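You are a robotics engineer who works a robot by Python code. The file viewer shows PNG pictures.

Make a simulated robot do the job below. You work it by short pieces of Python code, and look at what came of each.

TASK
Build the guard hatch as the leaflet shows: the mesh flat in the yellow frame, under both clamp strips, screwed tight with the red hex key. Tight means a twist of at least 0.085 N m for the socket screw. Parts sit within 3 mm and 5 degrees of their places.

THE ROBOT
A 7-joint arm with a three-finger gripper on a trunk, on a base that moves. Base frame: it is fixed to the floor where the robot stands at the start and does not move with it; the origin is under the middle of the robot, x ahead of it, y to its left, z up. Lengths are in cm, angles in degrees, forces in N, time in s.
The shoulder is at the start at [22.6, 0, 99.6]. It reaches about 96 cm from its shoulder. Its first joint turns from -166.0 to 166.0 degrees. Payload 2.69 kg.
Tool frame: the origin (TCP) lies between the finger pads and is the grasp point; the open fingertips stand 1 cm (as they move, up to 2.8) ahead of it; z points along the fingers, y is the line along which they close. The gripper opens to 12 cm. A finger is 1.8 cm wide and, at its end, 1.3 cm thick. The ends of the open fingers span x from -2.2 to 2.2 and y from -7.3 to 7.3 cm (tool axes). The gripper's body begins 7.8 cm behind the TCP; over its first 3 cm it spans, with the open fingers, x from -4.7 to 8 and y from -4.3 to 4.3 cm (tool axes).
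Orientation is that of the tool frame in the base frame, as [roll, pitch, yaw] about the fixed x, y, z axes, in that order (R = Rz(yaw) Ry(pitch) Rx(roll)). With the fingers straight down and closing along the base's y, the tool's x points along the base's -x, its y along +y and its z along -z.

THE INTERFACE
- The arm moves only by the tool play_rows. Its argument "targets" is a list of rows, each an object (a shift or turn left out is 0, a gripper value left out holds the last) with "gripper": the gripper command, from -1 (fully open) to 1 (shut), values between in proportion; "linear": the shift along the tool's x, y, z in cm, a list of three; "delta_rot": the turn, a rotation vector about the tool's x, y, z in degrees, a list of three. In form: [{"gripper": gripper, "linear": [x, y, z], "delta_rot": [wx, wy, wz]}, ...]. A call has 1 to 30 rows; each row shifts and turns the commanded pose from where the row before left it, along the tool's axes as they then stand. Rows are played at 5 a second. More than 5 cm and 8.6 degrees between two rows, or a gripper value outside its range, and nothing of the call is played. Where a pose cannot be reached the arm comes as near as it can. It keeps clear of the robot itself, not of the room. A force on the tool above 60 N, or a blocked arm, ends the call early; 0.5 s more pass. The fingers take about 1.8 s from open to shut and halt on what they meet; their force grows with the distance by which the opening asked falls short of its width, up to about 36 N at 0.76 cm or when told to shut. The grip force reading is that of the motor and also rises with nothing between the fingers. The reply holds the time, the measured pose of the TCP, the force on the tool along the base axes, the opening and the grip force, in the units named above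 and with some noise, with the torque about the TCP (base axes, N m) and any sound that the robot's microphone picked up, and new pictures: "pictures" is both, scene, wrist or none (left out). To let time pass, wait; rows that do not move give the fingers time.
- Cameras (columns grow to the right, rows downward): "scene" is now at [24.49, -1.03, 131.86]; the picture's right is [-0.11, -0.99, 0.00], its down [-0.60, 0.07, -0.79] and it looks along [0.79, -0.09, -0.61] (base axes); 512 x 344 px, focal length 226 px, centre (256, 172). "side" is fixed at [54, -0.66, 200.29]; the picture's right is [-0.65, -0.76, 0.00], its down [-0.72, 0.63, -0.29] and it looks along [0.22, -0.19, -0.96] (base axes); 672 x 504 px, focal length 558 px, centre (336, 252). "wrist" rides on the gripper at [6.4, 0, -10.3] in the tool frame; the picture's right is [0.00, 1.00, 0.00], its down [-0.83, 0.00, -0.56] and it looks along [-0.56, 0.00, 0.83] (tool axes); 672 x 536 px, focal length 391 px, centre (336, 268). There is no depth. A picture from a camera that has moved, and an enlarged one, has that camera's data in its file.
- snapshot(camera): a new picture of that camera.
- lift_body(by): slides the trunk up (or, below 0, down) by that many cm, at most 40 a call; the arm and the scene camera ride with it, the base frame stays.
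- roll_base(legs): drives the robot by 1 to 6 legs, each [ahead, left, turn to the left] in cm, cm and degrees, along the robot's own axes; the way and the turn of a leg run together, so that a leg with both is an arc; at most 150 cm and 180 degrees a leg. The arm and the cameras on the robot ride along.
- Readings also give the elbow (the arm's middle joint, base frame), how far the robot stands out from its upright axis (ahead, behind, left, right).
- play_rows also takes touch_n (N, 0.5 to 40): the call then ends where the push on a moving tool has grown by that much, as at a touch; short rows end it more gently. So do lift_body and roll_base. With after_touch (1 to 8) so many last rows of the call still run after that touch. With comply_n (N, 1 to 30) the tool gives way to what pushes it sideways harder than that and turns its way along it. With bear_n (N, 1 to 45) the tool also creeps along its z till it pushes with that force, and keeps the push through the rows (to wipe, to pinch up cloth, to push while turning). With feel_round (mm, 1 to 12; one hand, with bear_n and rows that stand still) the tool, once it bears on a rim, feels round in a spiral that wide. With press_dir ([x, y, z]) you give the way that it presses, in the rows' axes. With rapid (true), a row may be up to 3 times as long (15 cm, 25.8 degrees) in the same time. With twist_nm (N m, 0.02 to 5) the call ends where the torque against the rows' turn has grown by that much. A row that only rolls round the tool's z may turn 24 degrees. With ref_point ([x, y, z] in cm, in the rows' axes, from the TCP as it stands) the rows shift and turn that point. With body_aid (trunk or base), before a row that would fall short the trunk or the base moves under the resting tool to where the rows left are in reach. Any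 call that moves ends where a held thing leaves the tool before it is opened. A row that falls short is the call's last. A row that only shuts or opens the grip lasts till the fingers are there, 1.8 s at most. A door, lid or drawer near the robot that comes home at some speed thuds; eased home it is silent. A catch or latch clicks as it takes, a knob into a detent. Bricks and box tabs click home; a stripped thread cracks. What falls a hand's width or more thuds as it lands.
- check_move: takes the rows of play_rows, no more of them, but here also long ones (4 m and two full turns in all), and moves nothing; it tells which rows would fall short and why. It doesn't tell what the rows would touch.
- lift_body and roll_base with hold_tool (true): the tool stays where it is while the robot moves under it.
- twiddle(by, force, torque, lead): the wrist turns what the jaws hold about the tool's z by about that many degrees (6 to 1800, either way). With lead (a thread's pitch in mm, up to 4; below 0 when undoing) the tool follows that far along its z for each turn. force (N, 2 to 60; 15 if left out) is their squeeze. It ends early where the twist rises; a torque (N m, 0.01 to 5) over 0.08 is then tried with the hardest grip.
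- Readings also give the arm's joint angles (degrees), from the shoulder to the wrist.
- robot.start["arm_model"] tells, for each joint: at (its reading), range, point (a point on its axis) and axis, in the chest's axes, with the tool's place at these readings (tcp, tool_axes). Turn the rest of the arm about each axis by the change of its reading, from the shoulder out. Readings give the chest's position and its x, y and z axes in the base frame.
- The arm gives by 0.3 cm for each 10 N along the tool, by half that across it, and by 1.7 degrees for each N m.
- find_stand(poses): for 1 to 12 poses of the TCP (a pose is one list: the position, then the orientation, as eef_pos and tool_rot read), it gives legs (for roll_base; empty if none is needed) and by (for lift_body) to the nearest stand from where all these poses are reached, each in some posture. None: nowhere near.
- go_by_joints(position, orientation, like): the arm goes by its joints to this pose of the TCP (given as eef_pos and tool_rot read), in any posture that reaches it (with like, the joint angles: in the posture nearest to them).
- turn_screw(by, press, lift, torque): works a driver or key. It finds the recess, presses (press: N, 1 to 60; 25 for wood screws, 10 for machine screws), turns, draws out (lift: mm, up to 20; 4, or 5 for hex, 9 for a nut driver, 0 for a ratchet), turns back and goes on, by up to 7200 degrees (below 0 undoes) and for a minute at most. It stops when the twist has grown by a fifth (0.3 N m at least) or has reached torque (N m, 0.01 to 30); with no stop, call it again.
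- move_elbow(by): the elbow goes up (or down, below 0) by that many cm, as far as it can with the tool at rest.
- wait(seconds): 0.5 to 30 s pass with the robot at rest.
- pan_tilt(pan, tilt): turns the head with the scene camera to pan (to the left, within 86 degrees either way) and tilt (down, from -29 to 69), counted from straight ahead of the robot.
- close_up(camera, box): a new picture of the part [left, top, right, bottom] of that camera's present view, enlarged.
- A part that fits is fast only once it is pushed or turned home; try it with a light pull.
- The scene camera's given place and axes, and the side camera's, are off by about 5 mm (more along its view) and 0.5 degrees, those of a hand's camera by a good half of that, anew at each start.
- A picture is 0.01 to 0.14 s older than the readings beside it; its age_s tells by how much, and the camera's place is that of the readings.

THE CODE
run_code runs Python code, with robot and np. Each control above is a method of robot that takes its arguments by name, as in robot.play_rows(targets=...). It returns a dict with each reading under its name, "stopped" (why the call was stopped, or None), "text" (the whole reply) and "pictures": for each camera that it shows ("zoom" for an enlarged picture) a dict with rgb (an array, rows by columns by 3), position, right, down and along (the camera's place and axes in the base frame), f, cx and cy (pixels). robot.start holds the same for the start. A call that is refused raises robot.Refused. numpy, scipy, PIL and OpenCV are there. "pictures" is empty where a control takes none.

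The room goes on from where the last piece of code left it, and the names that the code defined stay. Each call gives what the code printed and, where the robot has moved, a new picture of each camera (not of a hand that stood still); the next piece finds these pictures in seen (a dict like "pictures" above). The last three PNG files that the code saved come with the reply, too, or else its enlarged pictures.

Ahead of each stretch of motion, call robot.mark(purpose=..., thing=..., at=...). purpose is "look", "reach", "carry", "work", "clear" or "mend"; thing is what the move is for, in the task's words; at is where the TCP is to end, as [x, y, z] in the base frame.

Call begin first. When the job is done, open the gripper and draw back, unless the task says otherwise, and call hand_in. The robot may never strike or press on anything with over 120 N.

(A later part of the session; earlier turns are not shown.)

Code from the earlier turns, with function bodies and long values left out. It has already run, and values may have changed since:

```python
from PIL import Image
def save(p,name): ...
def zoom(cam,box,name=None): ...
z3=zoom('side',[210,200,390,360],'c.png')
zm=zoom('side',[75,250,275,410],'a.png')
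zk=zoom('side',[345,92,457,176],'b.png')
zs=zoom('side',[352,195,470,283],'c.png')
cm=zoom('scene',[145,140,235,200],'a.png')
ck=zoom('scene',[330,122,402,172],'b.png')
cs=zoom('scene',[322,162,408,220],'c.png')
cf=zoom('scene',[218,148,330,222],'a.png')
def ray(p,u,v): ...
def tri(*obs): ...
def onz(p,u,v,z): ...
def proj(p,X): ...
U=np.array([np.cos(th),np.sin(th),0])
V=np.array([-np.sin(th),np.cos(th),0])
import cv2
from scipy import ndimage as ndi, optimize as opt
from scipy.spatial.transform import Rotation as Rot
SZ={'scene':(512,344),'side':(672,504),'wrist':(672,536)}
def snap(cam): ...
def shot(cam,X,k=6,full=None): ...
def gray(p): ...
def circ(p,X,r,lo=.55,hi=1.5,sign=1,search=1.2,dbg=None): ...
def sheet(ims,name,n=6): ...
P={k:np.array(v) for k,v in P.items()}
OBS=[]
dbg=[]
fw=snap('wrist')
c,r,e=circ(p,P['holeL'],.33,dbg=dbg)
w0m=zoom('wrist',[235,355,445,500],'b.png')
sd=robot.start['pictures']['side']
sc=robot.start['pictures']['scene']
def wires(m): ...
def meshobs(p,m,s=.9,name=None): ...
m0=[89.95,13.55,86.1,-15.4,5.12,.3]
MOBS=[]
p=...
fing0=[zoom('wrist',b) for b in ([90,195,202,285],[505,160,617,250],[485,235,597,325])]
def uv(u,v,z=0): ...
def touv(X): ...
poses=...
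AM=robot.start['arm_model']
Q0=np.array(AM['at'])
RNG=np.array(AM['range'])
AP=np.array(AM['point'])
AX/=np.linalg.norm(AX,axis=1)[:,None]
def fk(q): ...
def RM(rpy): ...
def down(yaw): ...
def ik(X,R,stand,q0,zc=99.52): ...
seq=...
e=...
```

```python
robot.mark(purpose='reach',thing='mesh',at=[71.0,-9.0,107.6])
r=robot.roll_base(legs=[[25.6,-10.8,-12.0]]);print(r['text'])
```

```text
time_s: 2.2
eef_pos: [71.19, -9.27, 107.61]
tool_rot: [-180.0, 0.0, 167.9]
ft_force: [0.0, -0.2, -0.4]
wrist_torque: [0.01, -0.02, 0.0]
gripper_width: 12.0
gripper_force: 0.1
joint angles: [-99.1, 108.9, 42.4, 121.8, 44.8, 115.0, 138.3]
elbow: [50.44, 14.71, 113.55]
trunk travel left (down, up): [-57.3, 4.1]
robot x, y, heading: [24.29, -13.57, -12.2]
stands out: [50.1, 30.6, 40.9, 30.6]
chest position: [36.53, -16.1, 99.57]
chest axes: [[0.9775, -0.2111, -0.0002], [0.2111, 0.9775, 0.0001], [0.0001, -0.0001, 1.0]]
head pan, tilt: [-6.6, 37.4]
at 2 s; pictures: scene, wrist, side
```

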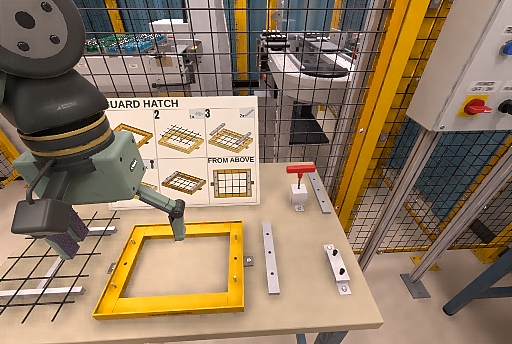

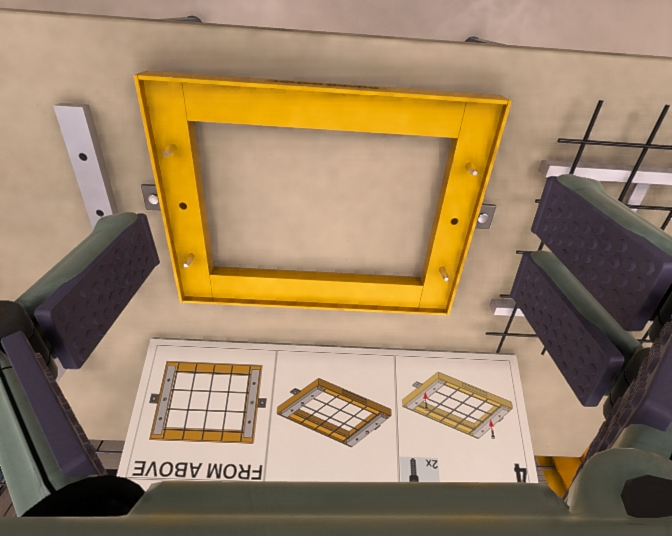

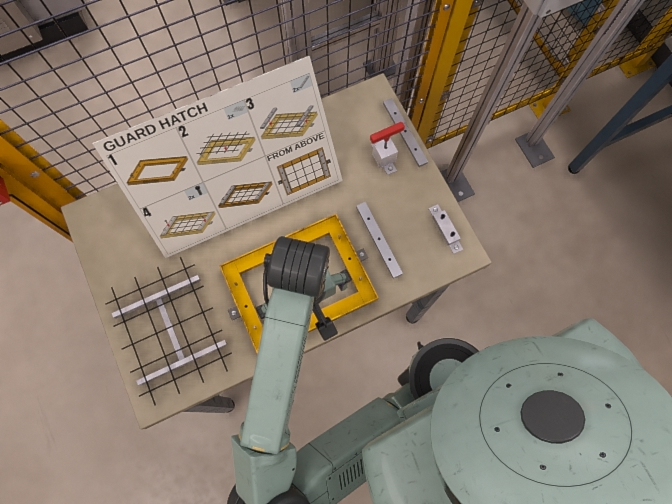

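```python
for i in range(3):
    p=snap('wrist');print(p['position'].tolist(),p['right'].tolist(),p['along'].tolist())
def collect(cam,tag,keys,k=6,search=.7,dbg=None):
    fu=snap(cam)
    for n in keys:
        p=shot(cam,P[n],k,fu);c,r,e=circ(p,P[n],.33,dbg=dbg,search=search);print(tag,n,round(r,3),round(e,3))
        if e<.012 and .3<r<.37: OBS.append((tag,n,p,c))
dbg=[]
collect('scene','scene1',list(P),dbg=dbg);collect('wrist','wrist1',['holeL','holeR','s1h2','s1h1'],k=4,dbg=dbg)
sheet(dbg,'a.png')
p=zoom('scene',[0,205,170,330]);p['cam']='scene';o=meshobs(p,m0,name='b.png');MOBS.append(('scene1',p,o))
p=zoom('wrist',[340,90,672,360]);p['cam']='wrist';o=meshobs(p,m0,name='c.png');MOBS.append(('wrist1',p,o))
CAL={c:np.zeros(6) for c in SZ}
def corr(p,c=None,extra=None):
    c=CAL[p['cam']] if c is None else c
    if extra is not None: c=c+extra
    B=np.c_[p['right'],p['down'],p['along']];q=dict(p);q['position']=p['position']+B@c[:3]
    B=B@Rot.from_rotvec(np.radians(c[3:])).as_matrix();q['right'],q['down'],q['along']=B.T;return q
EXTRA=[]
def BA(verbose=True):
    global m0
    names=sorted({o[1] for o in OBS});tags=sorted({o[0] for o in OBS}|{o[0] for o in MOBS});cams=list(SZ)
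    x0=np.r_[np.concatenate([CAL[c] for c in cams]),m0,np.concatenate([P[n] for n in names]),np.zeros(6*len(tags))]
    def un(x):
        return {c:x[6*i:6*i+6] for i,c in enumerate(cams)},x[18:24],{n:x[24+3*i:27+3*i] for i,n in enumerate(names)},{t:x[24+3*len(names)+6*i:30+3*len(names)+6*i] for i,t in enumerate(tags)}
    def f(x,rep=False):
        C,m,Q,T=un(x);res=[];R={}
        for t,n,p,c in OBS:
            q=corr(p,C[p['cam']],T[t]);e=(proj(q,Q[n])-c)*((Q[n]-q['position'])@q['along'])/p['f'];res.append(e/.006);R.setdefault(t,[]).extend(e)
        W=wires(m)
        for t,p,o in MOBS:
            q=corr(p,C[p['cam']],T[t]);c=np.array([a[1] for a in o]);d=q['along']+np.outer((c[:,0]-q['cx'])/q['f'],q['right'])+np.outer((c[:,1]-q['cy'])/q['f'],q['down'])
            n=np.cross(d,[W[a[0]][1] for a in o]);n/=np.linalg.norm(n,axis=1)[:,None];e=((np.array([W[a[0]][0] for a in o])-q['position'])*n).sum(1);res.append(e/.012);R.setdefault(t+'m',[]).extend(e)
        for c in cams: res.append(C[c]/(np.array([.5,.5,.8,.5,.5,.5])*(.55 if c=='wrist' else 1)))
        for t in tags: res.append(T[t]/np.array([.02,.02,.02,.02,.02,.02]))
        zs_=np.array([Q[n][2] for n in names if n[0]=='s' and n[2]=='h']);res.append((zs_-zs_.mean())/.01);res.append([(Q['holeL'][2]-Q['holeR'][2])/.01])
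        for g in EXTRA: res.append(g(C,m,Q))
        if rep: return {k:round(float(np.sqrt(np.mean(np.square(v)))),4) for k,v in R.items()}
        return np.concatenate(res)
    s=opt.least_squares(f,x0,loss='soft_l1',f_scale=2,max_nfev=25);C,m,Q,T=un(s.x);sd_=un(np.sqrt(np.diag(np.linalg.inv(s.jac.T@s.jac))))
    CAL.update(C);m0=list(m);P.update(Q)
    if verbose:
        print(f(s.x,True))
        for c in cams: print(c,C[c],'+-',sd_[0][c])
        print('mesh',np.round(m,3).tolist(),sd_[1])
        for n in names: print(n,Q[n],touv(Q[n]),sd_[2][n])
        print({t:np.abs(T[t]).max().round(3) for t in tags})
BA()
```

```text
[64.9, -7.77, 117.89] [0.2062, 0.9785, 0.0011] [0.5455, -0.1141, -0.8303]
[64.9, -7.77, 117.89] [0.2062, 0.9785, 0.0011] [0.5455, -0.1141, -0.8303]
[64.9, -7.77, 117.89] [0.2062, 0.9785, 0.0011] [0.5455, -0.1141, -0.8303]
scene1 holeL 0.353 0.002
scene1 holeR 0.353 0.002
scene1 s1h0 0.35 0.002
scene1 s1h1 0.351 0.001
scene1 s1h2 0.352 0.002
scene1 s2h0 0.342 0.003
scene1 s2h1 0.345 0.003
scene1 s2h2 0.346 0.003
wrist1 holeL 0.359 0.003
wrist1 holeR 0.357 0.002
wrist1 s1h2 0.358 0.002
wrist1 s1h1 0.357 0.002
{'side0': 0.0018, 'scene0': 0.0032, 'wrist0': 0.0005, 'scene1': 0.0025, 'wrist1': 0.0024, 'side0m': 0.0034, 'scene0m': 0.0114, 'wrist0m': 0.0063, 'scene1m': 0.0048, 'wrist1m': 0.003}
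scene [-0.2  -0.11  0.21 -0.05  0.01 -0.12] +- [0.23 0.25 0.36 0.03 0.11 0.08]
side [ 0.07 -0.08 -0.15 -0.    0.08  0.01] +- [0.27 0.25 0.38 0.06 0.06 0.13]
wrist [-0.32 -0.09  0.65  0.02 -0.02 -0.05] +- [0.26 0.22 0.4  0.03 0.08 0.11]
mesh [89.827, 13.644, 85.989, -15.494, 5.124, 0.32] [0.34 0.3  0.39 0.13 0.01 0.02]
holeL [83.07 -1.33 85.81] [80.4  20.92 85.81] [0.32 0.28 0.39]
holeR [ 76.65 -24.45  85.8 ] [80.4  -3.08 85.8 ] [0.29 0.25 0.39]
s1h0 [ 80.91 -33.75  85.2 ] [ 86.99 -10.9   85.2 ] [0.29 0.26 0.39]
s1h1 [ 75.98 -32.38  85.19] [ 81.87 -10.9   85.19] [0.29 0.25 0.39]
s1h2 [ 71.04 -31.01  85.2 ] [ 76.74 -10.9   85.2 ] [0.28 0.24 0.39]
s2h0 [ 96.33 -55.85  85.18] [107.75 -28.08  85.18] [0.31 0.29 0.39]
s2h1 [ 91.38 -54.48  85.19] [102.62 -28.08  85.19] [0.3  0.28 0.39]
s2h2 [ 86.43 -53.11  85.19] [ 97.48 -28.08  85.19] [0.29 0.27 0.39]
{'scene0': np.float64(0.095), 'scene1': np.float64(0.109), 'side0': np.float64(0.008), 'wrist0': np.float64(0.045), 'wrist1': np.float64(0.227)}
at 2 s; pictures: a.png, b.png, c.png
```

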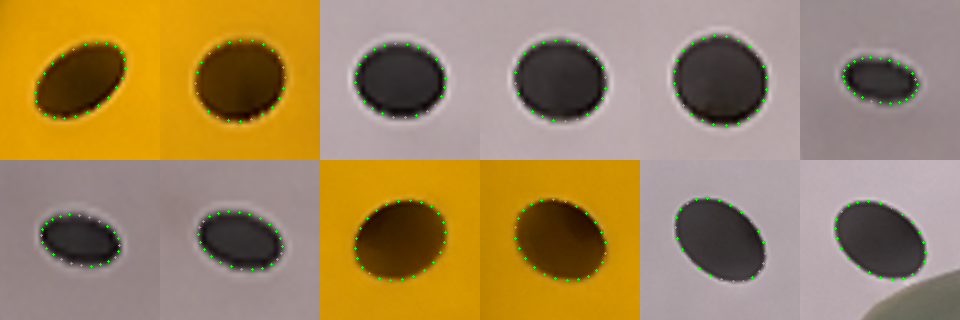

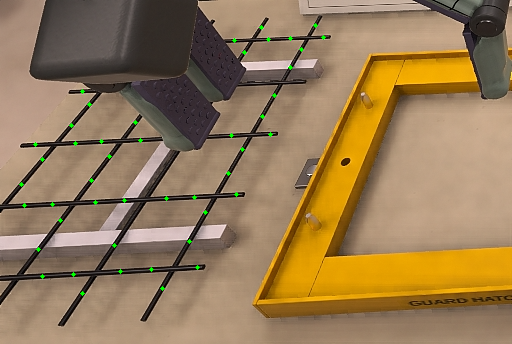

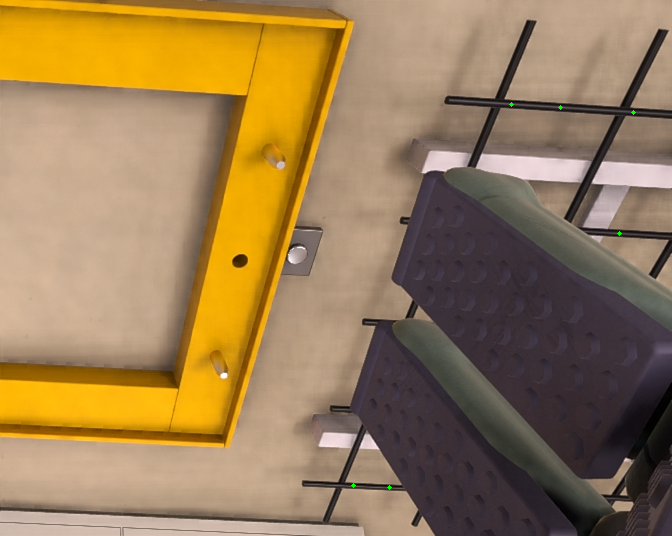

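```python
import inspect
_ls=opt.least_squares
def gn(f,x0,it=8,c=3.):
    x=np.array(x0,float)
    for k in range(it):
        r=f(x);J=np.stack([(f(x+1e-4*e)-r)/1e-4 for e in np.eye(len(x))],1)
        w=np.ones_like(r) if k<2 else 1/np.sqrt(1+(r/c)**2)
        dx=-np.linalg.lstsq(J*w[:,None],r*w,rcond=None)[0];x+=dx
        if k>2 and np.abs(dx).max()<2e-3: break
    class S: pass
    s=S();s.x=x;s.jac=J*w[:,None];s.fun=f(x);return s
def BA(verbose=True):
    global m0,TT
    names=sorted({o[1] for o in OBS});tags=sorted({o[0] for o in OBS}|{o[0] for o in MOBS});cams=list(SZ)
    x0=np.r_[np.concatenate([CAL[c] for c in cams]),m0,np.concatenate([P[n] for n in names]),np.zeros(6*len(tags))]
    def un(x):
        return {c:x[6*i:6*i+6] for i,c in enumerate(cams)},x[18:24],{n:x[24+3*i:27+3*i] for i,n in enumerate(names)},{t:x[24+3*len(names)+6*i:30+3*len(names)+6*i] for i,t in enumerate(tags)}
    def f(x,rep=False):
        C,m,Q,T=un(x);res=[];R={}
        for t,n,p,c in OBS:
            q=corr(p,C[p['cam']],T[t]);e=(proj(q,Q[n])-c)*((Q[n]-q['position'])@q['along'])/p['f'];res.append(e/.005);R.setdefault(t,[]).extend(e)
        W=wires(m)
        for t,p,o in MOBS:
            q=corr(p,C[p['cam']],T[t]);c=np.array([a[1] for a in o]);d=q['along']+np.outer((c[:,0]-q['cx'])/q['f'],q['right'])+np.outer((c[:,1]-q['cy'])/q['f'],q['down'])
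            n=np.cross(d,[W[a[0]][1] for a in o]);n/=np.linalg.norm(n,axis=1)[:,None];e=((np.array([W[a[0]][0] for a in o])-q['position'])*n).sum(1);res.append(e/.012);R.setdefault(t+'m',[]).extend(e)
        for c in cams: res.append(C[c]/(np.array([.5,.5,.8,.5,.5,.5])*(.55 if c=='wrist' else 1)))
        for t in tags: res.append(T[t]/np.array([.02,.02,.02,.02,.02,.02]))
        zs_=np.array([Q[n][2] for n in names if n[0]=='s' and n[2]=='h']);res.append((zs_-zs_.mean())/.01);res.append([(Q['holeL'][2]-Q['holeR'][2])/.01])
        for g in EXTRA: res.append(g(C,m,Q))
        if rep: return {k:round(float(np.sqrt(np.mean(np.square(v)))),4) for k,v in R.items()}
        return np.concatenate(res)
    s=gn(f,x0,6);C,m,Q,T=un(s.x);sd_=un(np.sqrt(np.diag(np.linalg.inv(s.jac.T@s.jac))))
    CAL.update(C);m0=list(m);P.update(Q);TT=T
    if verbose:
        print(f(s.x,True))
        for c in cams: print(c,C[c],'+-',sd_[0][c])
        print('mesh',np.round(m,3).tolist(),sd_[1])
        for n in names: print(n,Q[n],touv(Q[n]),sd_[2][n])
        print({t:float(np.abs(T[t]).max().round(3)) for t in tags})
BA()
for p,n in zip(fing0,'abc'): save(p,n+'.png')
```

```text
{'side0': 0.0013, 'scene0': 0.0022, 'wrist0': 0.0018, 'scene1': 0.0019, 'wrist1': 0.0015, 'side0m': 0.0016, 'scene0m': 0.0113, 'wrist0m': 0.0062, 'scene1m': 0.004, 'wrist1m': 0.003}
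scene [-0.42 -0.38 -0.02 -0.08 -0.21 -0.28] +- [0.2  0.23 0.3  0.02 0.08 0.06]
side [-0.06 -0.04 -0.07 -0.15  0.06 -0.25] +- [0.25 0.23 0.32 0.05 0.05 0.09]
wrist [-0.24 -0.05  0.22  0.02  0.12 -0.25] +- [0.23 0.21 0.34 0.03 0.06 0.08]
mesh [89.272, 13.917, 86.702, -15.251, 5.083, 0.305] [0.31 0.27 0.33 0.09 0.01 0.01]
holeL [82.63 -0.97 86.51] [79.88 21.15 86.51] [0.28 0.25 0.33]
holeR [ 76.37 -23.94  86.51] [79.99 -2.66 86.51] [0.25 0.23 0.33]
s1h0 [ 80.62 -33.14  85.92] [ 86.55 -10.39  85.92] [0.25 0.22 0.33]
s1h1 [ 75.72 -31.81  85.92] [ 81.47 -10.41  85.92] [0.25 0.22 0.33]
s1h2 [ 70.82 -30.47  85.92] [ 76.38 -10.43  85.92] [0.24 0.21 0.33]
s2h0 [ 95.98 -54.96  85.92] [107.18 -27.32  85.92] [0.26 0.24 0.33]
s2h1 [ 91.08 -53.63  85.92] [102.1  -27.34  85.92] [0.25 0.23 0.33]
s2h2 [ 86.17 -52.3   85.92] [ 97.02 -27.37  85.92] [0.25 0.22 0.33]
{'scene0': 0.031, 'scene1': 0.033, 'side0': 0.0, 'wrist0': 0.036, 'wrist1': 0.038}
at 2 s; pictures: a.png, b.png, c.png
```

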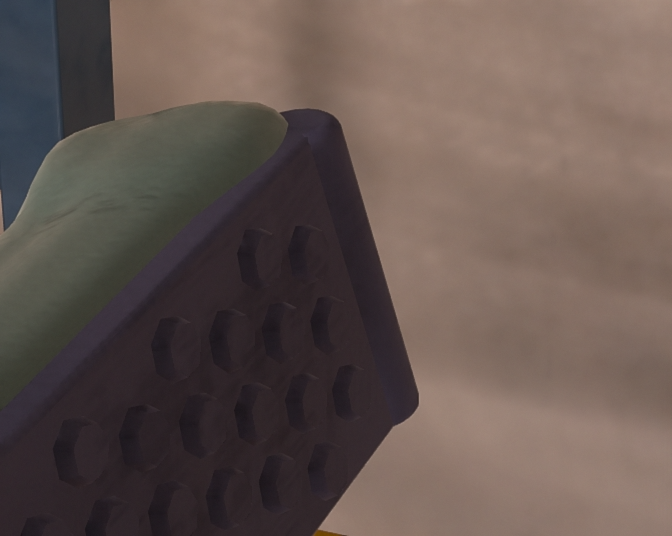

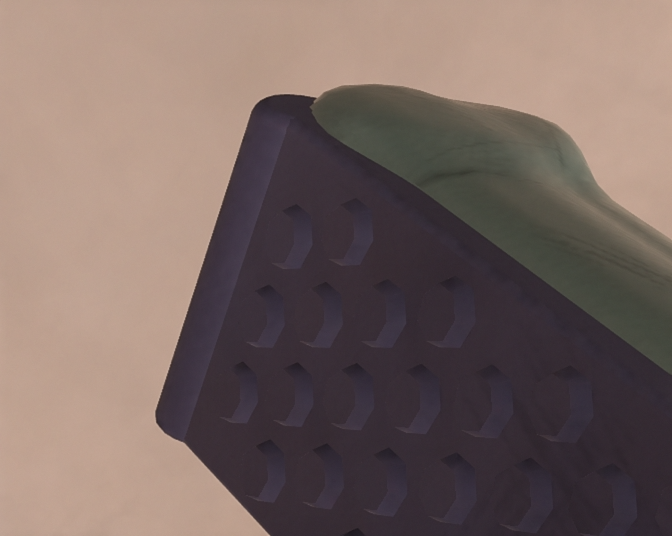

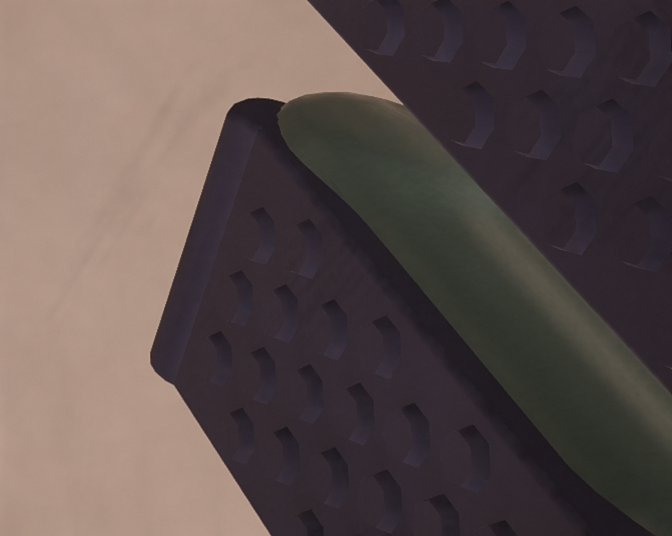

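```python
T0=np.array(robot.start['eef_pos']);R0=RM(robot.start['tool_rot'])
FO=[(0,(337,112),(.9,-6,1)),(0,(423,412),(-.9,-6,1)),(1,(257,95),(2.2,6,1)),(1,(151,428),(.4,6,1)),(2,(231,100),(-.4,6,1)),(2,(146,372),(-2.2,6,1))]
def ff(t):
    c=np.r_[t,CAL['wrist'][3:]]
    return np.concatenate([proj(corr(fing0[i],c),T0+R0@np.array(X))-q for i,q,X in FO])
s=opt.least_squares(ff,np.zeros(3));print(s.x,s.fun)
tf=s.x.copy();q=corr(fing0[0],np.r_[tf,CAL['wrist'][3:]]);print(R0.T@(q['position']-T0))
```

```text
[-0.19 -0.03  0.4 ] [-0.07  1.45 -2.16 -6.9   0.72  5.63  1.55 -2.25 -0.82  7.25  0.64 -6.49]
[ 6.28 -0.2  -9.93]
at 2 s; pictures: none, as the robot has not moved
```

```python
EXTRA[:]=[lambda C,m,Q:(C['wrist'][:3]-tf)/np.array([.03,.04,.06])]
BA()
a1=shot('scene',[68,-44.5,87],6);a2=shot('side',[68,-44.5,87],6);a3=shot('scene',[89.5,-46,93],6);a4=shot('scene',P['holeR'],4)
save(a1,'a.png');save(a3,'b.png');save(a4,'c.png')
```

```text
{'side0': 0.0013, 'scene0': 0.0022, 'wrist0': 0.0018, 'scene1': 0.0019, 'wrist1': 0.0015, 'side0m': 0.0015, 'scene0m': 0.0113, 'wrist0m': 0.0062, 'scene1m': 0.004, 'wrist1m': 0.003}
scene [-0.48 -0.33  0.12 -0.08 -0.19 -0.26] +- [0.04 0.05 0.06 0.02 0.04 0.03]
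side [-0.15 -0.07  0.03 -0.15  0.07 -0.23] +- [0.09 0.11 0.09 0.05 0.05 0.05]
wrist [-0.2  -0.04  0.39  0.02  0.11 -0.23] +- [0.03 0.04 0.06 0.03 0.04 0.04]
mesh [89.407, 13.944, 86.549, -15.272, 5.086, 0.306] [0.07 0.06 0.06 0.05 0.   0.01]
holeL [82.75 -0.95 86.36] [80.   21.2  86.36] [0.06 0.05 0.06]
holeR [ 76.48 -23.93  86.36] [80.09 -2.62 86.36] [0.06 0.05 0.06]
s1h0 [ 80.74 -33.14  85.77] [ 86.66 -10.36  85.77] [0.06 0.05 0.06]
s1h1 [ 75.83 -31.8   85.77] [ 81.57 -10.38  85.77] [0.06 0.05 0.06]
s1h2 [ 70.92 -30.46  85.77] [ 76.49 -10.4   85.77] [0.05 0.05 0.06]
s2h0 [ 96.1  -54.98  85.76] [107.3  -27.3   85.76] [0.07 0.07 0.06]
s2h1 [ 91.19 -53.65  85.77] [102.21 -27.33  85.77] [0.07 0.07 0.06]
s2h2 [ 86.28 -52.31  85.77] [ 97.12 -27.35  85.77] [0.07 0.07 0.06]
{'scene0': 0.031, 'scene1': 0.033, 'side0': 0.0, 'wrist0': 0.035, 'wrist1': 0.039}
at 2 s; pictures: a.png, b.png, c.png
```

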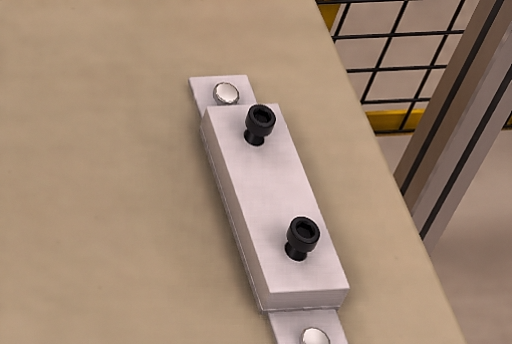

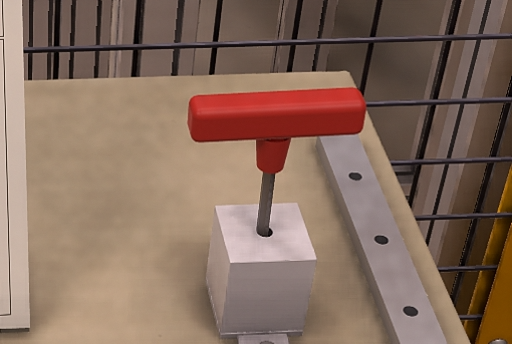

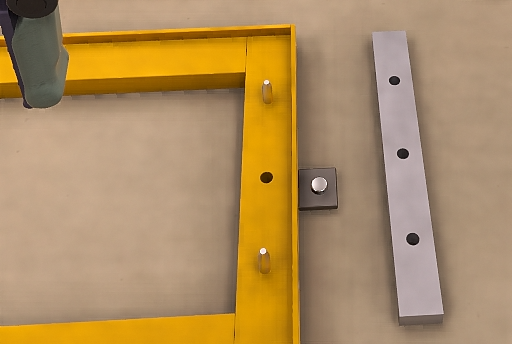

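```python
def setUV():
    global U,V,TH
    d=P['holeL']-P['holeR'];TH=np.degrees(np.arctan2(d[1],d[0]))-90;a=np.radians(TH);U=np.array([np.cos(a),np.sin(a),0]);V=np.array([-np.sin(a),np.cos(a),0])
setUV();print(TH)
for p in (z3,zs,zk,zm): p['cam']='side'
for p in (cf,cs,ck,cm): p['cam']='scene'
def T3(n,*o):
    x,e=tri(*[(corr(p),u+.5,v+.5) for p,u,v in o]);print(n,touv(x),np.round(e,2));return x
for n in P: print(n,touv(P[n]))
print('mesh',touv(m0[:3]))
T3('pinRF',(z3,460,112.5),(a4,266.5,82),(cf,430,99.5));T3('pinRN',(z3,526.5,244.5),(a4,263,251),(cf,436,193.5))
T3('rimRF',(z3,450.5,43),(a4,295,24),(cf,448.5,72))
T3('s1NL',(zs,235,471),(a4,398,316),(cs,85,249));T3('s1NR',(zs,289,449),(a4,443,314),(cs,134,255));T3('s1FL',(zs,24,62),(a4,372,31),(cs,48,31));T3('s1FR',(zs,76,39),(a4,405,30),(cs,89,34))
T3('scA',(zs,518,121),(a1,262,115.5),(cs,396,153));T3('scB',(zs,574,220.5),(a1,305,229),(cs,424.5,214))
T3('rackNR',(zs,618,247),(a1,350,288),(cs,455,260))
T3('keyhole',(zk,245,335),(a3,264,232),(ck,225,178))
T3('restNR',(zm,498,296),(cm,389,254));T3('restFL',(zm,137,200),(cm,180,68))
T3('rest bar near',(zm,346,346),(cm,233,222));
T3('long end',(zm,273,489),(cm,42,280),(w0m,597,175));T3('long end',(zm,137,116),(cm,239,28));T3('cross end',(zm,515,324),(cm,378,273),(w0m,133,151));T3('cross end',(zm,222,460),(cm,29,235.5),(w0m,623,239))
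for z in (84.8,84.9,85,85.1): print(z,touv(onz(corr(a4),399.5,326.5,z)),touv(onz(corr(cs),83.5,265,z)))
# overlay a box for the key handle
def overlay(p,segs,name=None,k=2):
    q=corr(p);im=cv2.resize(np.ascontiguousarray(p['rgb']),None,fx=k,fy=k,interpolation=cv2.INTER_CUBIC)
    for s in segs:
        a=(proj(q,np.array(s))*k-.5)*16;cv2.polylines(im,[np.round(a).astype(np.int32)],False,(0,255,0),1,cv2.LINE_AA,4)
    if name: Image.fromarray(im).save(name)
    return im
def box(C,R,h):
    c=[np.array(C)+R@(np.array(h)*[i,j,k]) for k in(-1,1) for i,j in((-1,-1),(1,-1),(1,1),(-1,1))]
    return [c[:4]+[c[0]],c[4:]+[c[4]]]+[[c[i],c[i+4]] for i in range(4)]
def ring(C,r,R=np.eye(3)): return [np.array(C)+R@np.array([np.cos(a),np.sin(a),0])*r for a in np.linspace(0,2*np.pi,37)]
def redmask(p):
    a=p['rgb'].astype(float);m=(a[...,0]>2.0*a[...,1])&(a[...,0]>1.9*a[...,2])&(a[...,0]>50)&(a[...,2]>.55*a[...,1]);l,n=ndi.label(ndi.binary_opening(m));return ndi.binary_fill_holes(l==1+np.argmax(np.bincount(l.ravel())[1:]))
def handlefit(views,x0):
    D=[]
    for p,angs in views:
        y,x=np.nonzero(redmask(p));d=np.c_[np.cos(np.radians(angs)),np.sin(np.radians(angs))];D.append((corr(p),d,(np.c_[x+.5,y+.5]@d.T).max(0)+.3))
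    def f(x):
        R=RM([0,0,TH+x[3]]);r=x[7];c=np.array([uv(*x[:3])+R@((x[4:7]-r)*[i,j,k]) for i in(-1,1) for j in(-1,1) for k in(-1,1)]);o=[]
        for q,d,s in D: o.append((proj(q,c)@d.T+(r*q['f']/((c-q['position'])@q['along']))[:,None]).max(0)-s)
        return np.concatenate(o)
    s=opt.least_squares(f,x0,loss='soft_l1');print(s.x,np.abs(s.fun).mean());return s.x
kh=handlefit([(a3,np.arange(135,405,10)),(ck,np.arange(140,405,10)),(zk,np.arange(95,395,10))],[98.6,-19.8,96.5,0,.8,4,.8,.3])
ims=[overlay(p,box(uv(*kh[:3]),RM([0,0,TH+kh[3]]),kh[4:7]),n) for p,n in((a3,'a.png'),(zk,'b.png'))]
```

```text
-15.273836839464579
holeL [80.08 20.89 86.36]
holeR [80.08 -2.94 86.36]
s1h0 [ 86.61 -10.7   85.77]
s1h1 [ 81.53 -10.7   85.77]
s1h2 [ 76.44 -10.7   85.77]
s2h0 [107.19 -27.72  85.76]
s2h1 [102.1  -27.73  85.77]
s2h2 [ 97.02 -27.74  85.77]
mesh [82.58 37.   86.55]
pinRF [85.15 -2.95 88.04] [0.03 0.05 0.04]
pinRN [75.02 -2.95 88.04] [0.01 0.05 0.05]
rimRF [90.23 -4.65 87.1 ] [0.02 0.05 0.03]
s1NL [72.56 -9.56 85.74] [0.02 0.04 0.04]
s1NR [ 72.46 -11.78  85.81] [0.02 0.04 0.02]
s1FL [90.56 -9.61 85.7 ] [0.03 0.07 0.06]
s1FR [ 90.49 -11.84  85.78] [0.01 0.   0.01]
scA [ 79.73 -25.    87.79] [0.04 0.09 0.05]
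scB [ 75.37 -25.02  87.77] [0.04 0.08 0.04]
rackNR [ 74.03 -26.49  86.27] [0.01 0.05 0.04]
keyhole [ 98.56 -20.55  89.75] [0.01 0.03 0.04]
restNR [74.61 27.39 86.3 ] [0.1 0.1]
restFL [90.4  46.47 86.47] [0.06 0.06]
rest bar near [75.96 37.2  86.16] [0.33 0.33]
long end [69.45 44.66 86.49] [0.03 0.03 0.05]
long end [95.72 44.59 86.58] [0.04 0.04]
cross end [72.34 27.1  86.93] [0.   0.02 0.02]
cross end [72.37 46.89 86.88] [0.04 0.06 0.02]
84.8 [72.46 -9.66 84.8 ] [72.48 -9.61 84.8 ]
84.9 [72.42 -9.66 84.9 ] [72.38 -9.58 84.9 ]
85 [72.37 -9.65 85.  ] [72.28 -9.55 85.  ]
85.1 [72.33 -9.64 85.1 ] [72.17 -9.52 85.1 ]
[ 98.74 -20.31  96.46   0.45   0.73   3.79   0.96   0.35] 0.8685982865206018
at 2 s; pictures: a.png, b.png
```

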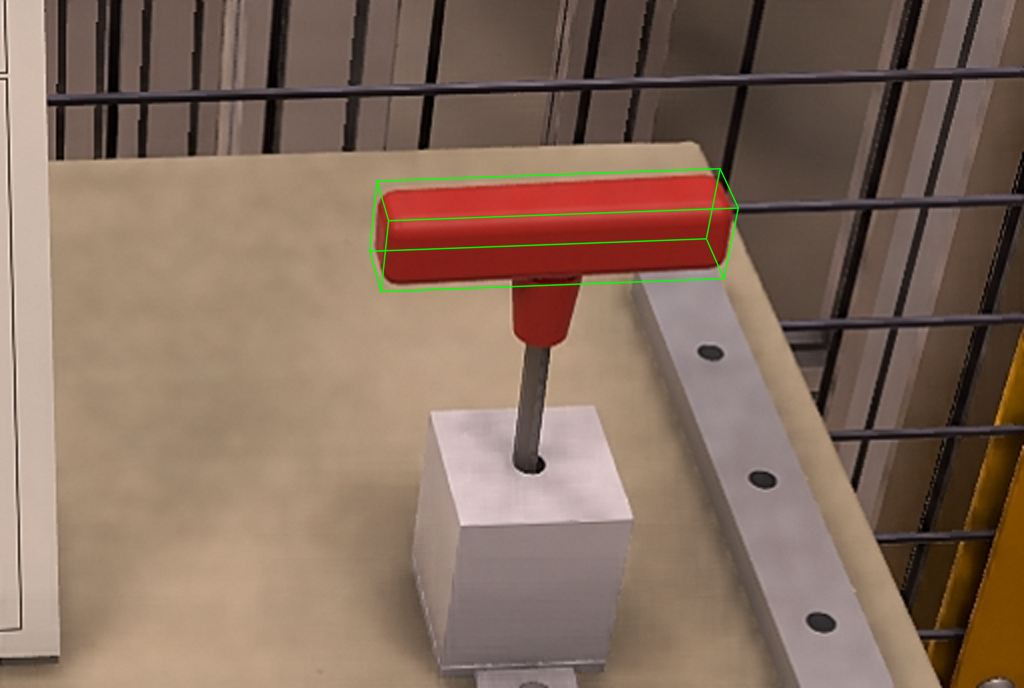

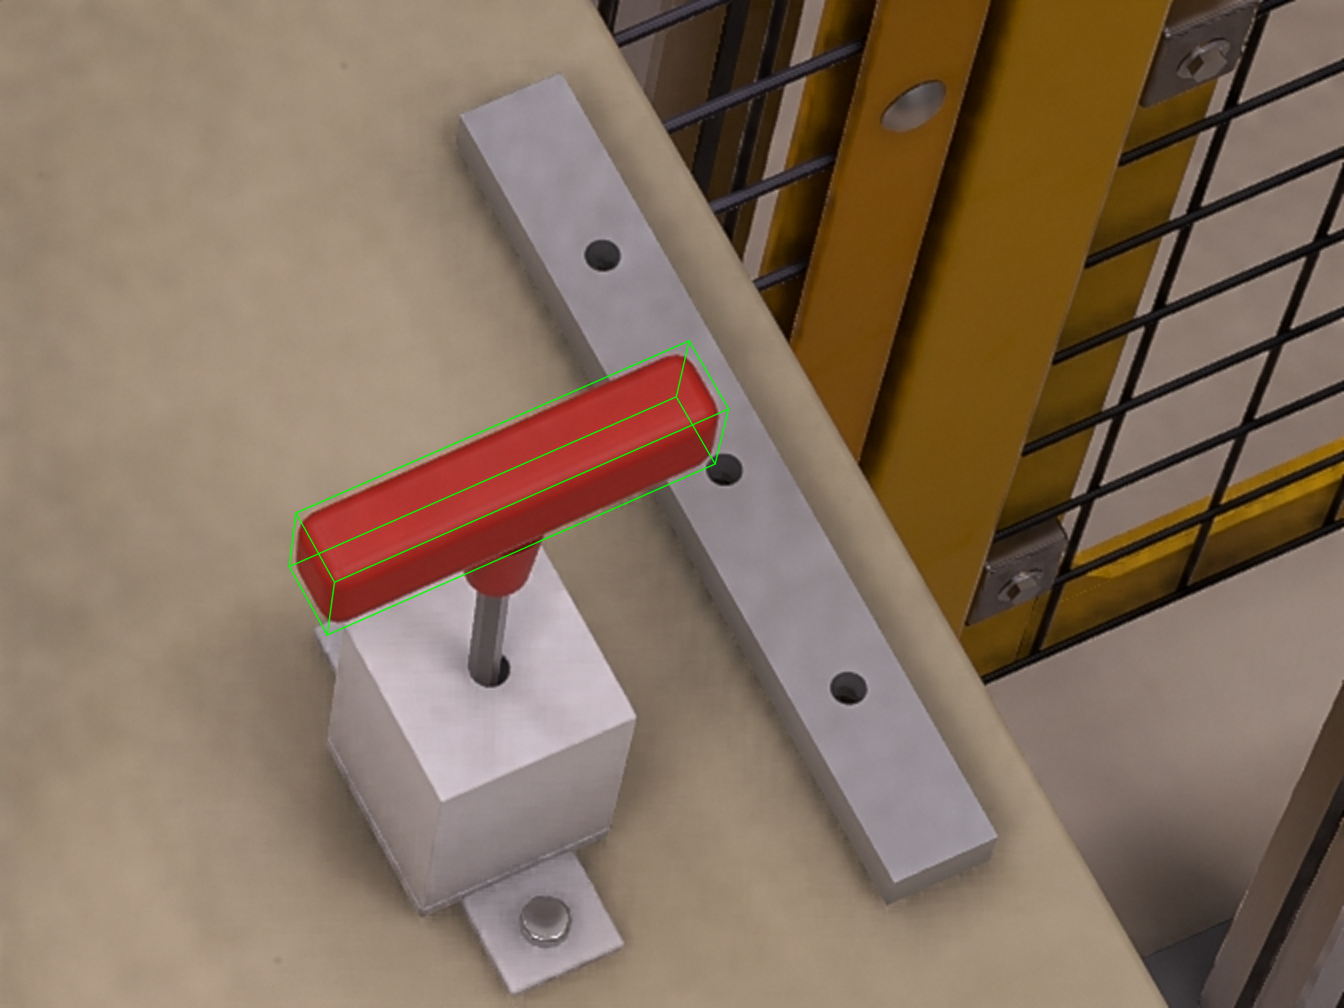

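```python
from scipy.spatial.transform import Slerp
pw0=robot.start['pictures']['wrist'];Bw0=np.c_[pw0['right'],pw0['down'],pw0['along']];BT=R0.T@Bw0
def state():
    p=snap('wrist');r=p['r'];B=np.c_[p['right'],p['down'],p['along']];R=Rot.from_matrix(B@BT.T).as_matrix()
    return np.array(LAST['eef_pos'],float),R
LAST=r if 'eef_pos' in (r if isinstance(r,dict) else {}) else {'eef_pos':[71.19,-9.27,107.61],'gripper_width':12.0}
GW=12.0
def gcmd(w): return float(np.clip(1-w/6,-1,1))
def mkrows(poses,X,R,ws=None):
    rows=[]
    for i,(X2,R2) in enumerate(poses):
        d={'linear':[float(a) for a in R.T@(X2-X)],'delta_rot':[float(a) for a in np.degrees(Rot.from_matrix(R.T@R2).as_rotvec())]}
        if ws is not None: d['gripper']=gcmd(ws[i])
        rows.append(d);X,R=X2,R2
    return rows
def plan(pts,R2=None,w=None,step=3.5,rot=(0,1),rad=3.,n=None,wspan=(0,.7),start=None):
    X,R=start or state();R2=R if R2 is None else R2;W=[X]+[np.array(p,float) for p in pts];C=[W[0]]
    for a,b,c in zip(W,W[1:],W[2:]):
        d1=min(rad,np.linalg.norm(b-a)*.5);d2=min(2*rad,np.linalg.norm(c-b)*.5);p=b+(a-b)/np.linalg.norm(a-b)*d1;q=b+(c-b)/np.linalg.norm(c-b)*d2
        C+=[(1-t)**2*p+2*t*(1-t)*b+t*t*q for t in np.linspace(0,1,12)]
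    C=np.array(C+[W[-1]]);S=np.r_[0,np.cumsum(np.linalg.norm(np.diff(C,axis=0),axis=1))];rv=Rot.from_matrix(R.T@R2).as_rotvec();ang=np.degrees(np.linalg.norm(rv))
    def ease(t,a=.2):
        t=np.clip(t,0,1);return np.where(t<a,t*t/(2*a),np.where(t>1-a,1-a-(1-t)**2/(2*a),t-a/2))/(1-a)
    n=n or int(max(2,np.ceil(S[-1]/step/.8),np.ceil(ang/8.4/.88/(rot[1]-rot[0]))));t=np.arange(1,n+1)/n
    s=ease(t)*S[-1];k=ease((t-rot[0])/(rot[1]-rot[0]),.12)
    poses=[(np.array([np.interp(a,S,C[:,j]) for j in range(3)]),R@Rot.from_rotvec(rv*b).as_matrix()) for a,b in zip(s,k)]
    ws=None if w is None else GW+(w-GW)*np.clip((t-wspan[0])/(wspan[1]-wspan[0]),0,1)
    if w is not None and abs(w-GW)<3: ws=np.where(t>wspan[0],w,GW)
    return mkrows(poses,X,R,ws),poses
def show(r):
    print('t',r['time_s'],'uvz',touv(r['eef_pos']),'rot',r['tool_rot'],'F',touv(r['ft_force']),'T',touv(r['wrist_torque']),'w',r['gripper_width'],'gf',r['gripper_force'],'stop',r['stopped'])
    known=('time_s','eef_pos','tool_rot','ft_force','wrist_torque','gripper_','elbow','robot x','stands out','chest','head pan','trunk')
    print('  '+' | '.join(l for l in r['text'].split('\n') if not l.startswith(known)))
def play(rows,**k):
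    global LAST,GW
    r=robot.play_rows(targets=rows,**k);LAST=r
    for d in rows:
        if 'gripper' in d: GW=(1-d['gripper'])*6
    show(r);return r
def mark(pu,th,X): robot.mark(purpose=pu,thing=th,at=[float(a) for a in X])
MC=np.array([m0[0],m0[1],0.]);Z=np.array([0,0,1.])
rows,ps=plan([MC+Z*97,MC+Z*92.5],down(TH-90),w=2.2)
print(len(rows),robot.check_move(targets=rows)['text'])
mark('reach','mesh',MC+Z*89.0)
r=play(rows)
```

```text
13 every row is in reach
t 5.1 uvz [82.61 36.95 92.55] rot [179.7, -0.3, -105.5] F [-0.36  0.94  0.5 ] T [-0.    0.01 -0.02] w 2.19 gf 0.0 stop None
  joint angles: [-95.5, 107.1, 82.9, 88.8, 72.7, 97.4, 97.9] | joints allow a turn about the tool's z of: [70.0, -60.0]
at 5 s; pictures: scene, wrist, side
```

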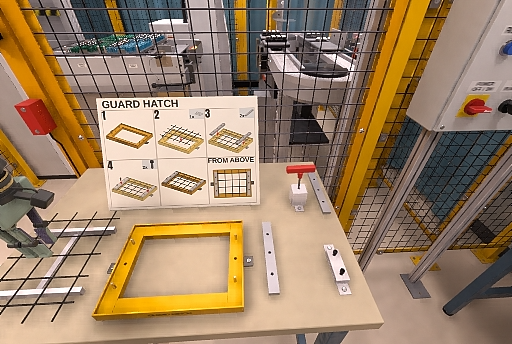

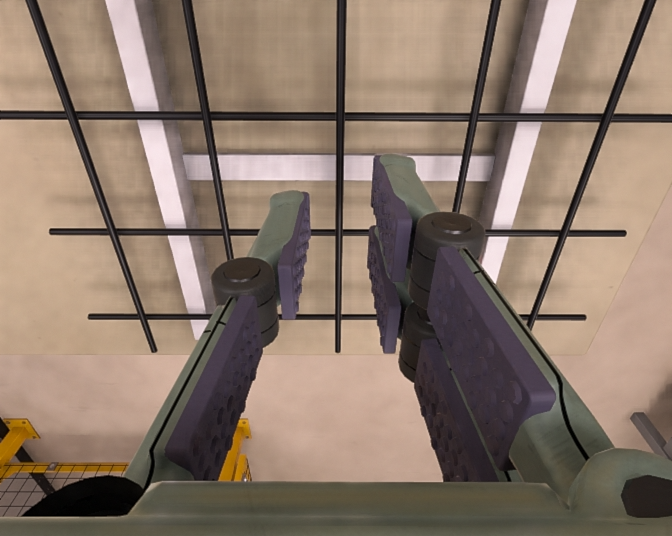

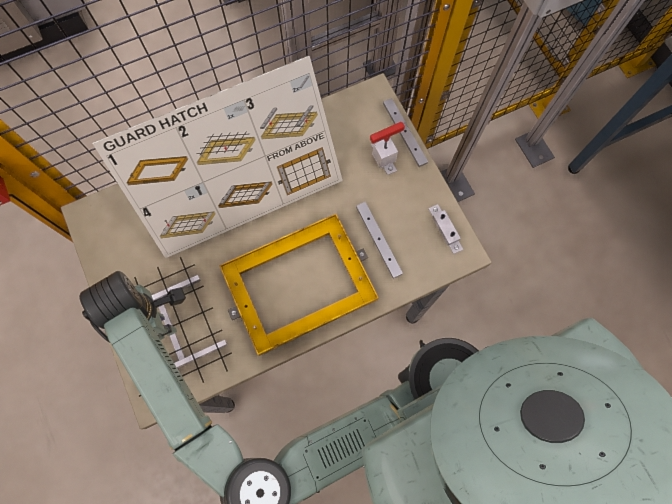

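```python
w2=snap('wrist');o=meshobs(corr(w2),m0,s=.6,name='a.png');MOBS.append(('wrist2',w2,o));BA();setUV()
X,R=state();print(X,Rot.from_matrix(R).as_euler('xyz',degrees=True),touv(m0[:3]),TH)
f2=zoom('wrist',[270,140,438,274]);f2['cam']='wrist'
def tips(X,R,w,zt):
    return [[X+R@np.array(a) for a in ((x0,y,zt-1),(x0,y,zt),(x1,y,zt),(x1,y,zt-1))] for x0,x1,y in((-.9,.9,-w/2),(.4,2.2,w/2),(-2.2,-.4,w/2))]
overlay(f2,tips(X,R,2.19,2.8),'b.png')
for z in (84.9,85.1,85.3,85.5,85.8,86.1): print(z,touv(onz(corr(w2),270,155,z)),touv(onz(corr(w2),270,180,z)),touv(onz(corr(zm),304,228,z)),touv(onz(corr(zm),321,222,z)))
s2=shot('scene',X-Z*3,6);overlay(s2,tips(X,R,2.19,2.8),'c.png')
```

```text
{'side0': 0.0013, 'scene0': 0.0022, 'wrist0': 0.0021, 'scene1': 0.0018, 'wrist1': 0.0015, 'side0m': 0.0015, 'scene0m': 0.0113, 'wrist0m': 0.0061, 'scene1m': 0.004, 'wrist1m': 0.0032, 'wrist2m': 0.0041}
scene [-0.47 -0.33  0.15 -0.08 -0.16 -0.24] +- [0.04 0.05 0.05 0.02 0.03 0.03]
side [-0.14 -0.1   0.05 -0.15  0.07 -0.19] +- [0.09 0.1  0.08 0.05 0.04 0.04]
wrist [-0.21 -0.02  0.42  0.02  0.11 -0.19] +- [0.02 0.03 0.05 0.02 0.03 0.03]
mesh [89.448, 13.903, 86.529, -15.311, 5.087, 0.305] [0.02 0.03 0.06 0.04 0.   0.01]
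holeL [82.79 -0.98 86.34] [80.12 20.86 86.34] [0.03 0.03 0.06]
holeR [ 76.49 -23.97  86.34] [80.1  -2.97 86.34] [0.03 0.03 0.06]
s1h0 [ 80.74 -33.18  85.75] [ 86.63 -10.74  85.75] [0.04 0.04 0.06]
s1h1 [ 75.84 -31.84  85.74] [ 81.55 -10.74  85.74] [0.04 0.04 0.06]
s1h2 [ 70.93 -30.5   85.74] [ 76.46 -10.73  85.74] [0.04 0.03 0.06]
s2h0 [ 96.09 -55.04  85.74] [107.2  -27.78  85.74] [0.06 0.05 0.06]
s2h1 [ 91.18 -53.7   85.74] [102.11 -27.78  85.74] [0.05 0.05 0.06]
s2h2 [ 86.28 -52.36  85.74] [ 97.02 -27.78  85.74] [0.05 0.05 0.06]
{'scene0': 0.024, 'scene1': 0.026, 'side0': 0.0, 'wrist0': 0.03, 'wrist1': 0.061, 'wrist2': 0.014}
[89.42 13.88 92.55] [ 179.92   -0.22 -105.49] [82.6  37.03 86.53] -15.314787814840045
84.9 [85.73 36.51 84.9 ] [85.83 37.68 84.9 ] [84.53 37.57 84.9 ] [84.42 36.42 84.9 ]
85.1 [85.69 36.44 85.1 ] [85.79 37.61 85.1 ] [84.47 37.53 85.1 ] [84.37 36.38 85.1 ]
85.3 [85.66 36.38 85.3 ] [85.76 37.53 85.3 ] [84.42 37.49 85.3 ] [84.31 36.34 85.3 ]
85.5 [85.63 36.32 85.5 ] [85.73 37.45 85.5 ] [84.36 37.45 85.5 ] [84.26 36.3  85.5 ]
85.8 [85.58 36.22 85.8 ] [85.67 37.34 85.8 ] [84.28 37.39 85.8 ] [84.17 36.24 85.8 ]
86.1 [85.53 36.13 86.1 ] [85.62 37.22 86.1 ] [84.19 37.33 86.1 ] [84.09 36.18 86.1 ]
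at 5 s; pictures: a.png, b.png, c.png
```

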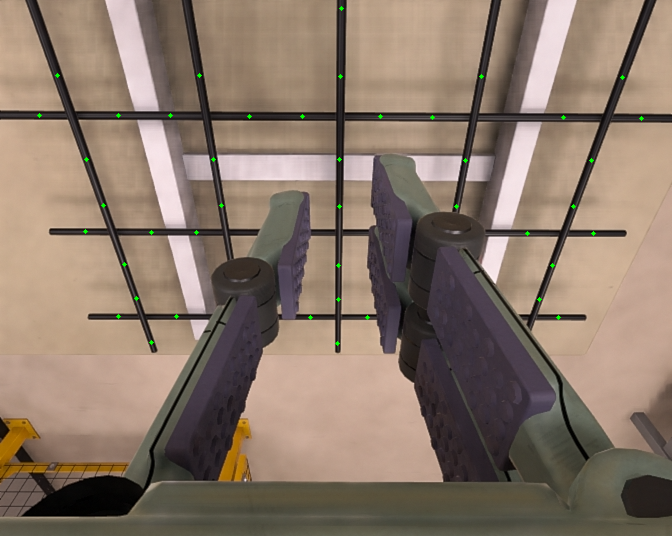

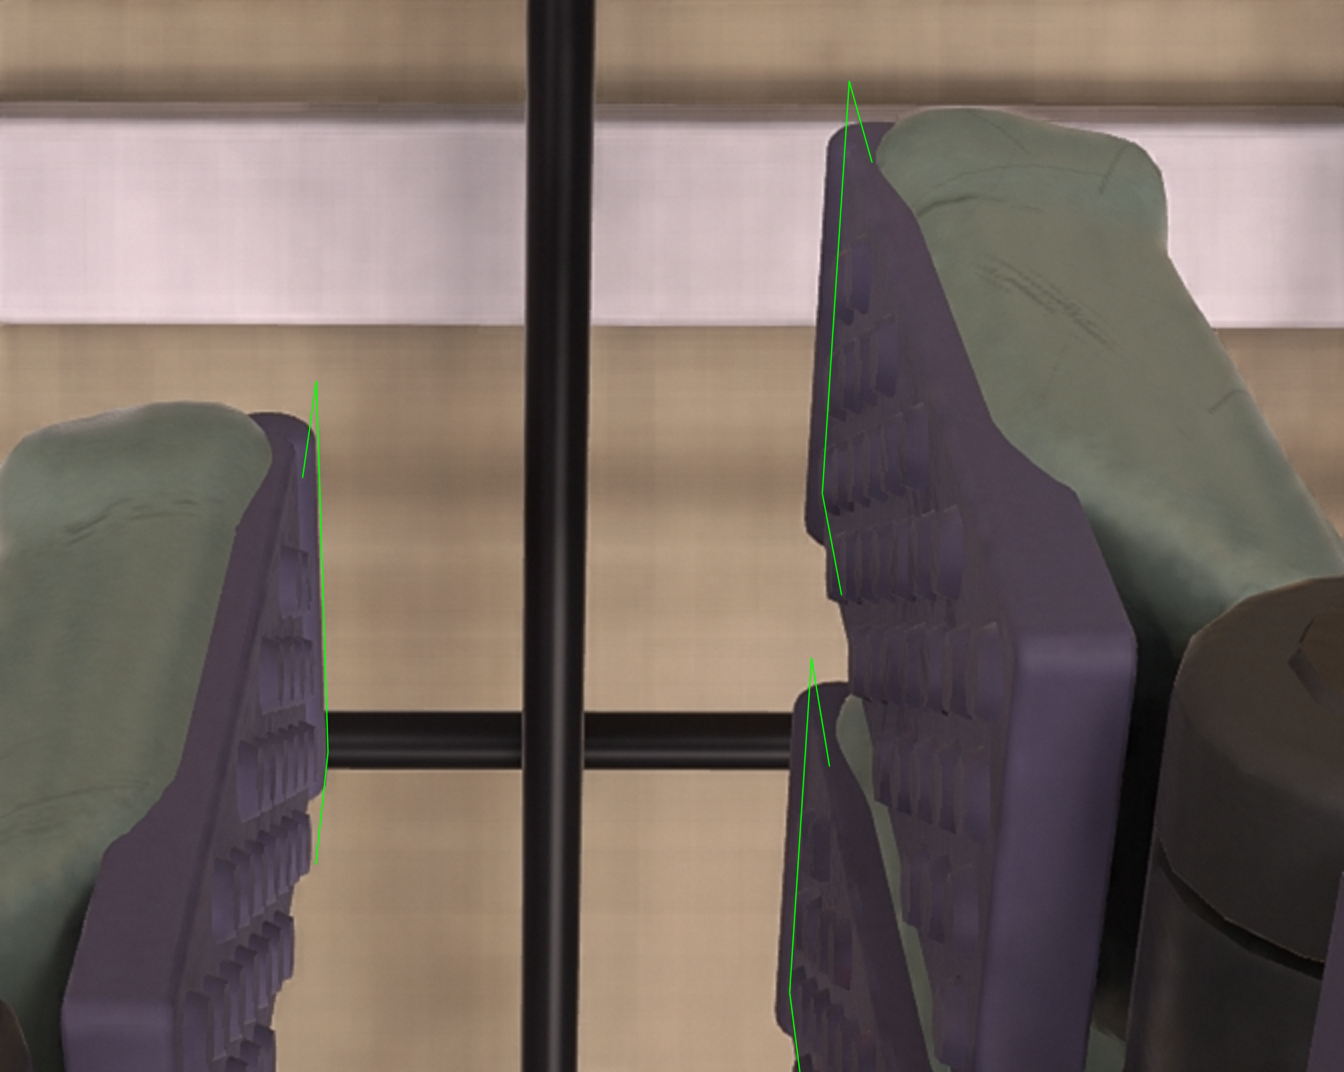

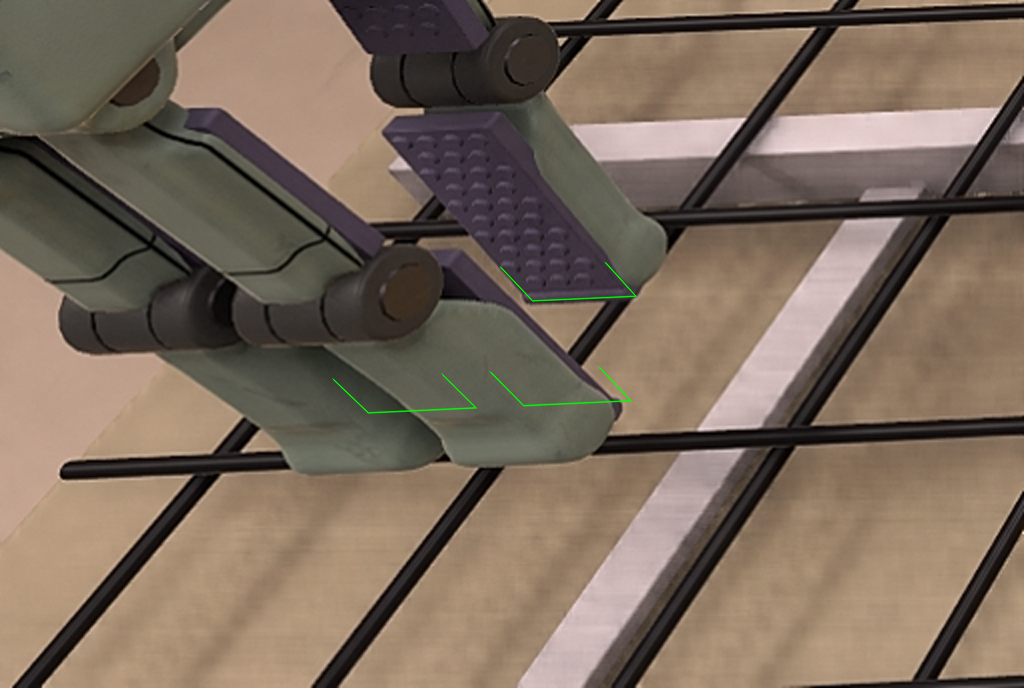

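```python
CT=R0.T@(pw0['position']-T0)
def pstate(p):
    R=Rot.from_matrix(np.c_[p['right'],p['down'],p['along']]@BT.T).as_matrix();return p['position']-R@CT,R
def state(): return pstate(snap('wrist'))
X,R=state();print(X,LAST['eef_pos'])
FO2=[((158,206),-1,.9),((164,395),-1,-.9),((414.5,61),1,2.2),((402.5,270),1,.4),((396.5,342),1,-.4),((388,515),1,-2.2)]
s=opt.least_squares(lambda a:np.concatenate([proj(corr(f2),X+R@np.array([x+a[3],sg*a[1]/2+a[2],a[0]]))-q for q,sg,x in FO2]),[2.6,2.2,0,0]);print('tip z,w,y0,x0',s.x,s.fun)
MC=np.array([m0[0],m0[1],0.])
rows,ps=plan([MC+Z*88.7],down(m0[3]-90),step=.8)
r=play(rows,touch_n=5)
X,R=state();print(touv(X),touv(MC),Rot.from_matrix(R).as_euler('xyz',degrees=True))
if not r['stopped']:
    r=play([{'gripper':1}])
    zoom('wrist',[224,110,448,289],'a.png')
```

```text
[89.49 14.05 92.45] [89.42, 13.88, 92.55]
tip z,w,y0,x0 [ 2.57  2.11 -0.01  0.07] [ 0.08  3.41 -0.11 -1.    0.61 -1.09 -0.21 -4.81  0.68  5.02 -1.2  -1.55]
t 7.2 uvz [82.6  36.93 88.7 ] rot [179.8, 0.4, -105.2] F [ 0.31  0.39 -0.4 ] T [-0.01 -0.01  0.02] w 2.19 gf 0.1 stop None
  joint angles: [-96.2, 104.6, 85.3, 92.0, 75.5, 94.1, 96.1] | joints allow a turn about the tool's z of: [70.0, -100.0]
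[82.65 36.99 88.8 ] [82.6  37.03  0.  ] [ 179.91    0.23 -105.15]
t 8.2 uvz [82.6  36.92 88.69] rot [-179.9, 0.3, -105.2] F [ 0.08 -0.29  0.  ] T [ 0.    0.   -0.02] w 0.35 gf 33.3 stop None
  mean force: [-0.38, 0.27, -0.11] | joint angles: [-96.4, 104.6, 85.2, 92.2, 75.5, 93.9, 96.1] | joints allow a turn about the tool's z of: [70.0, -100.0]
at 8 s; pictures: scene, wrist, side, a.png
```

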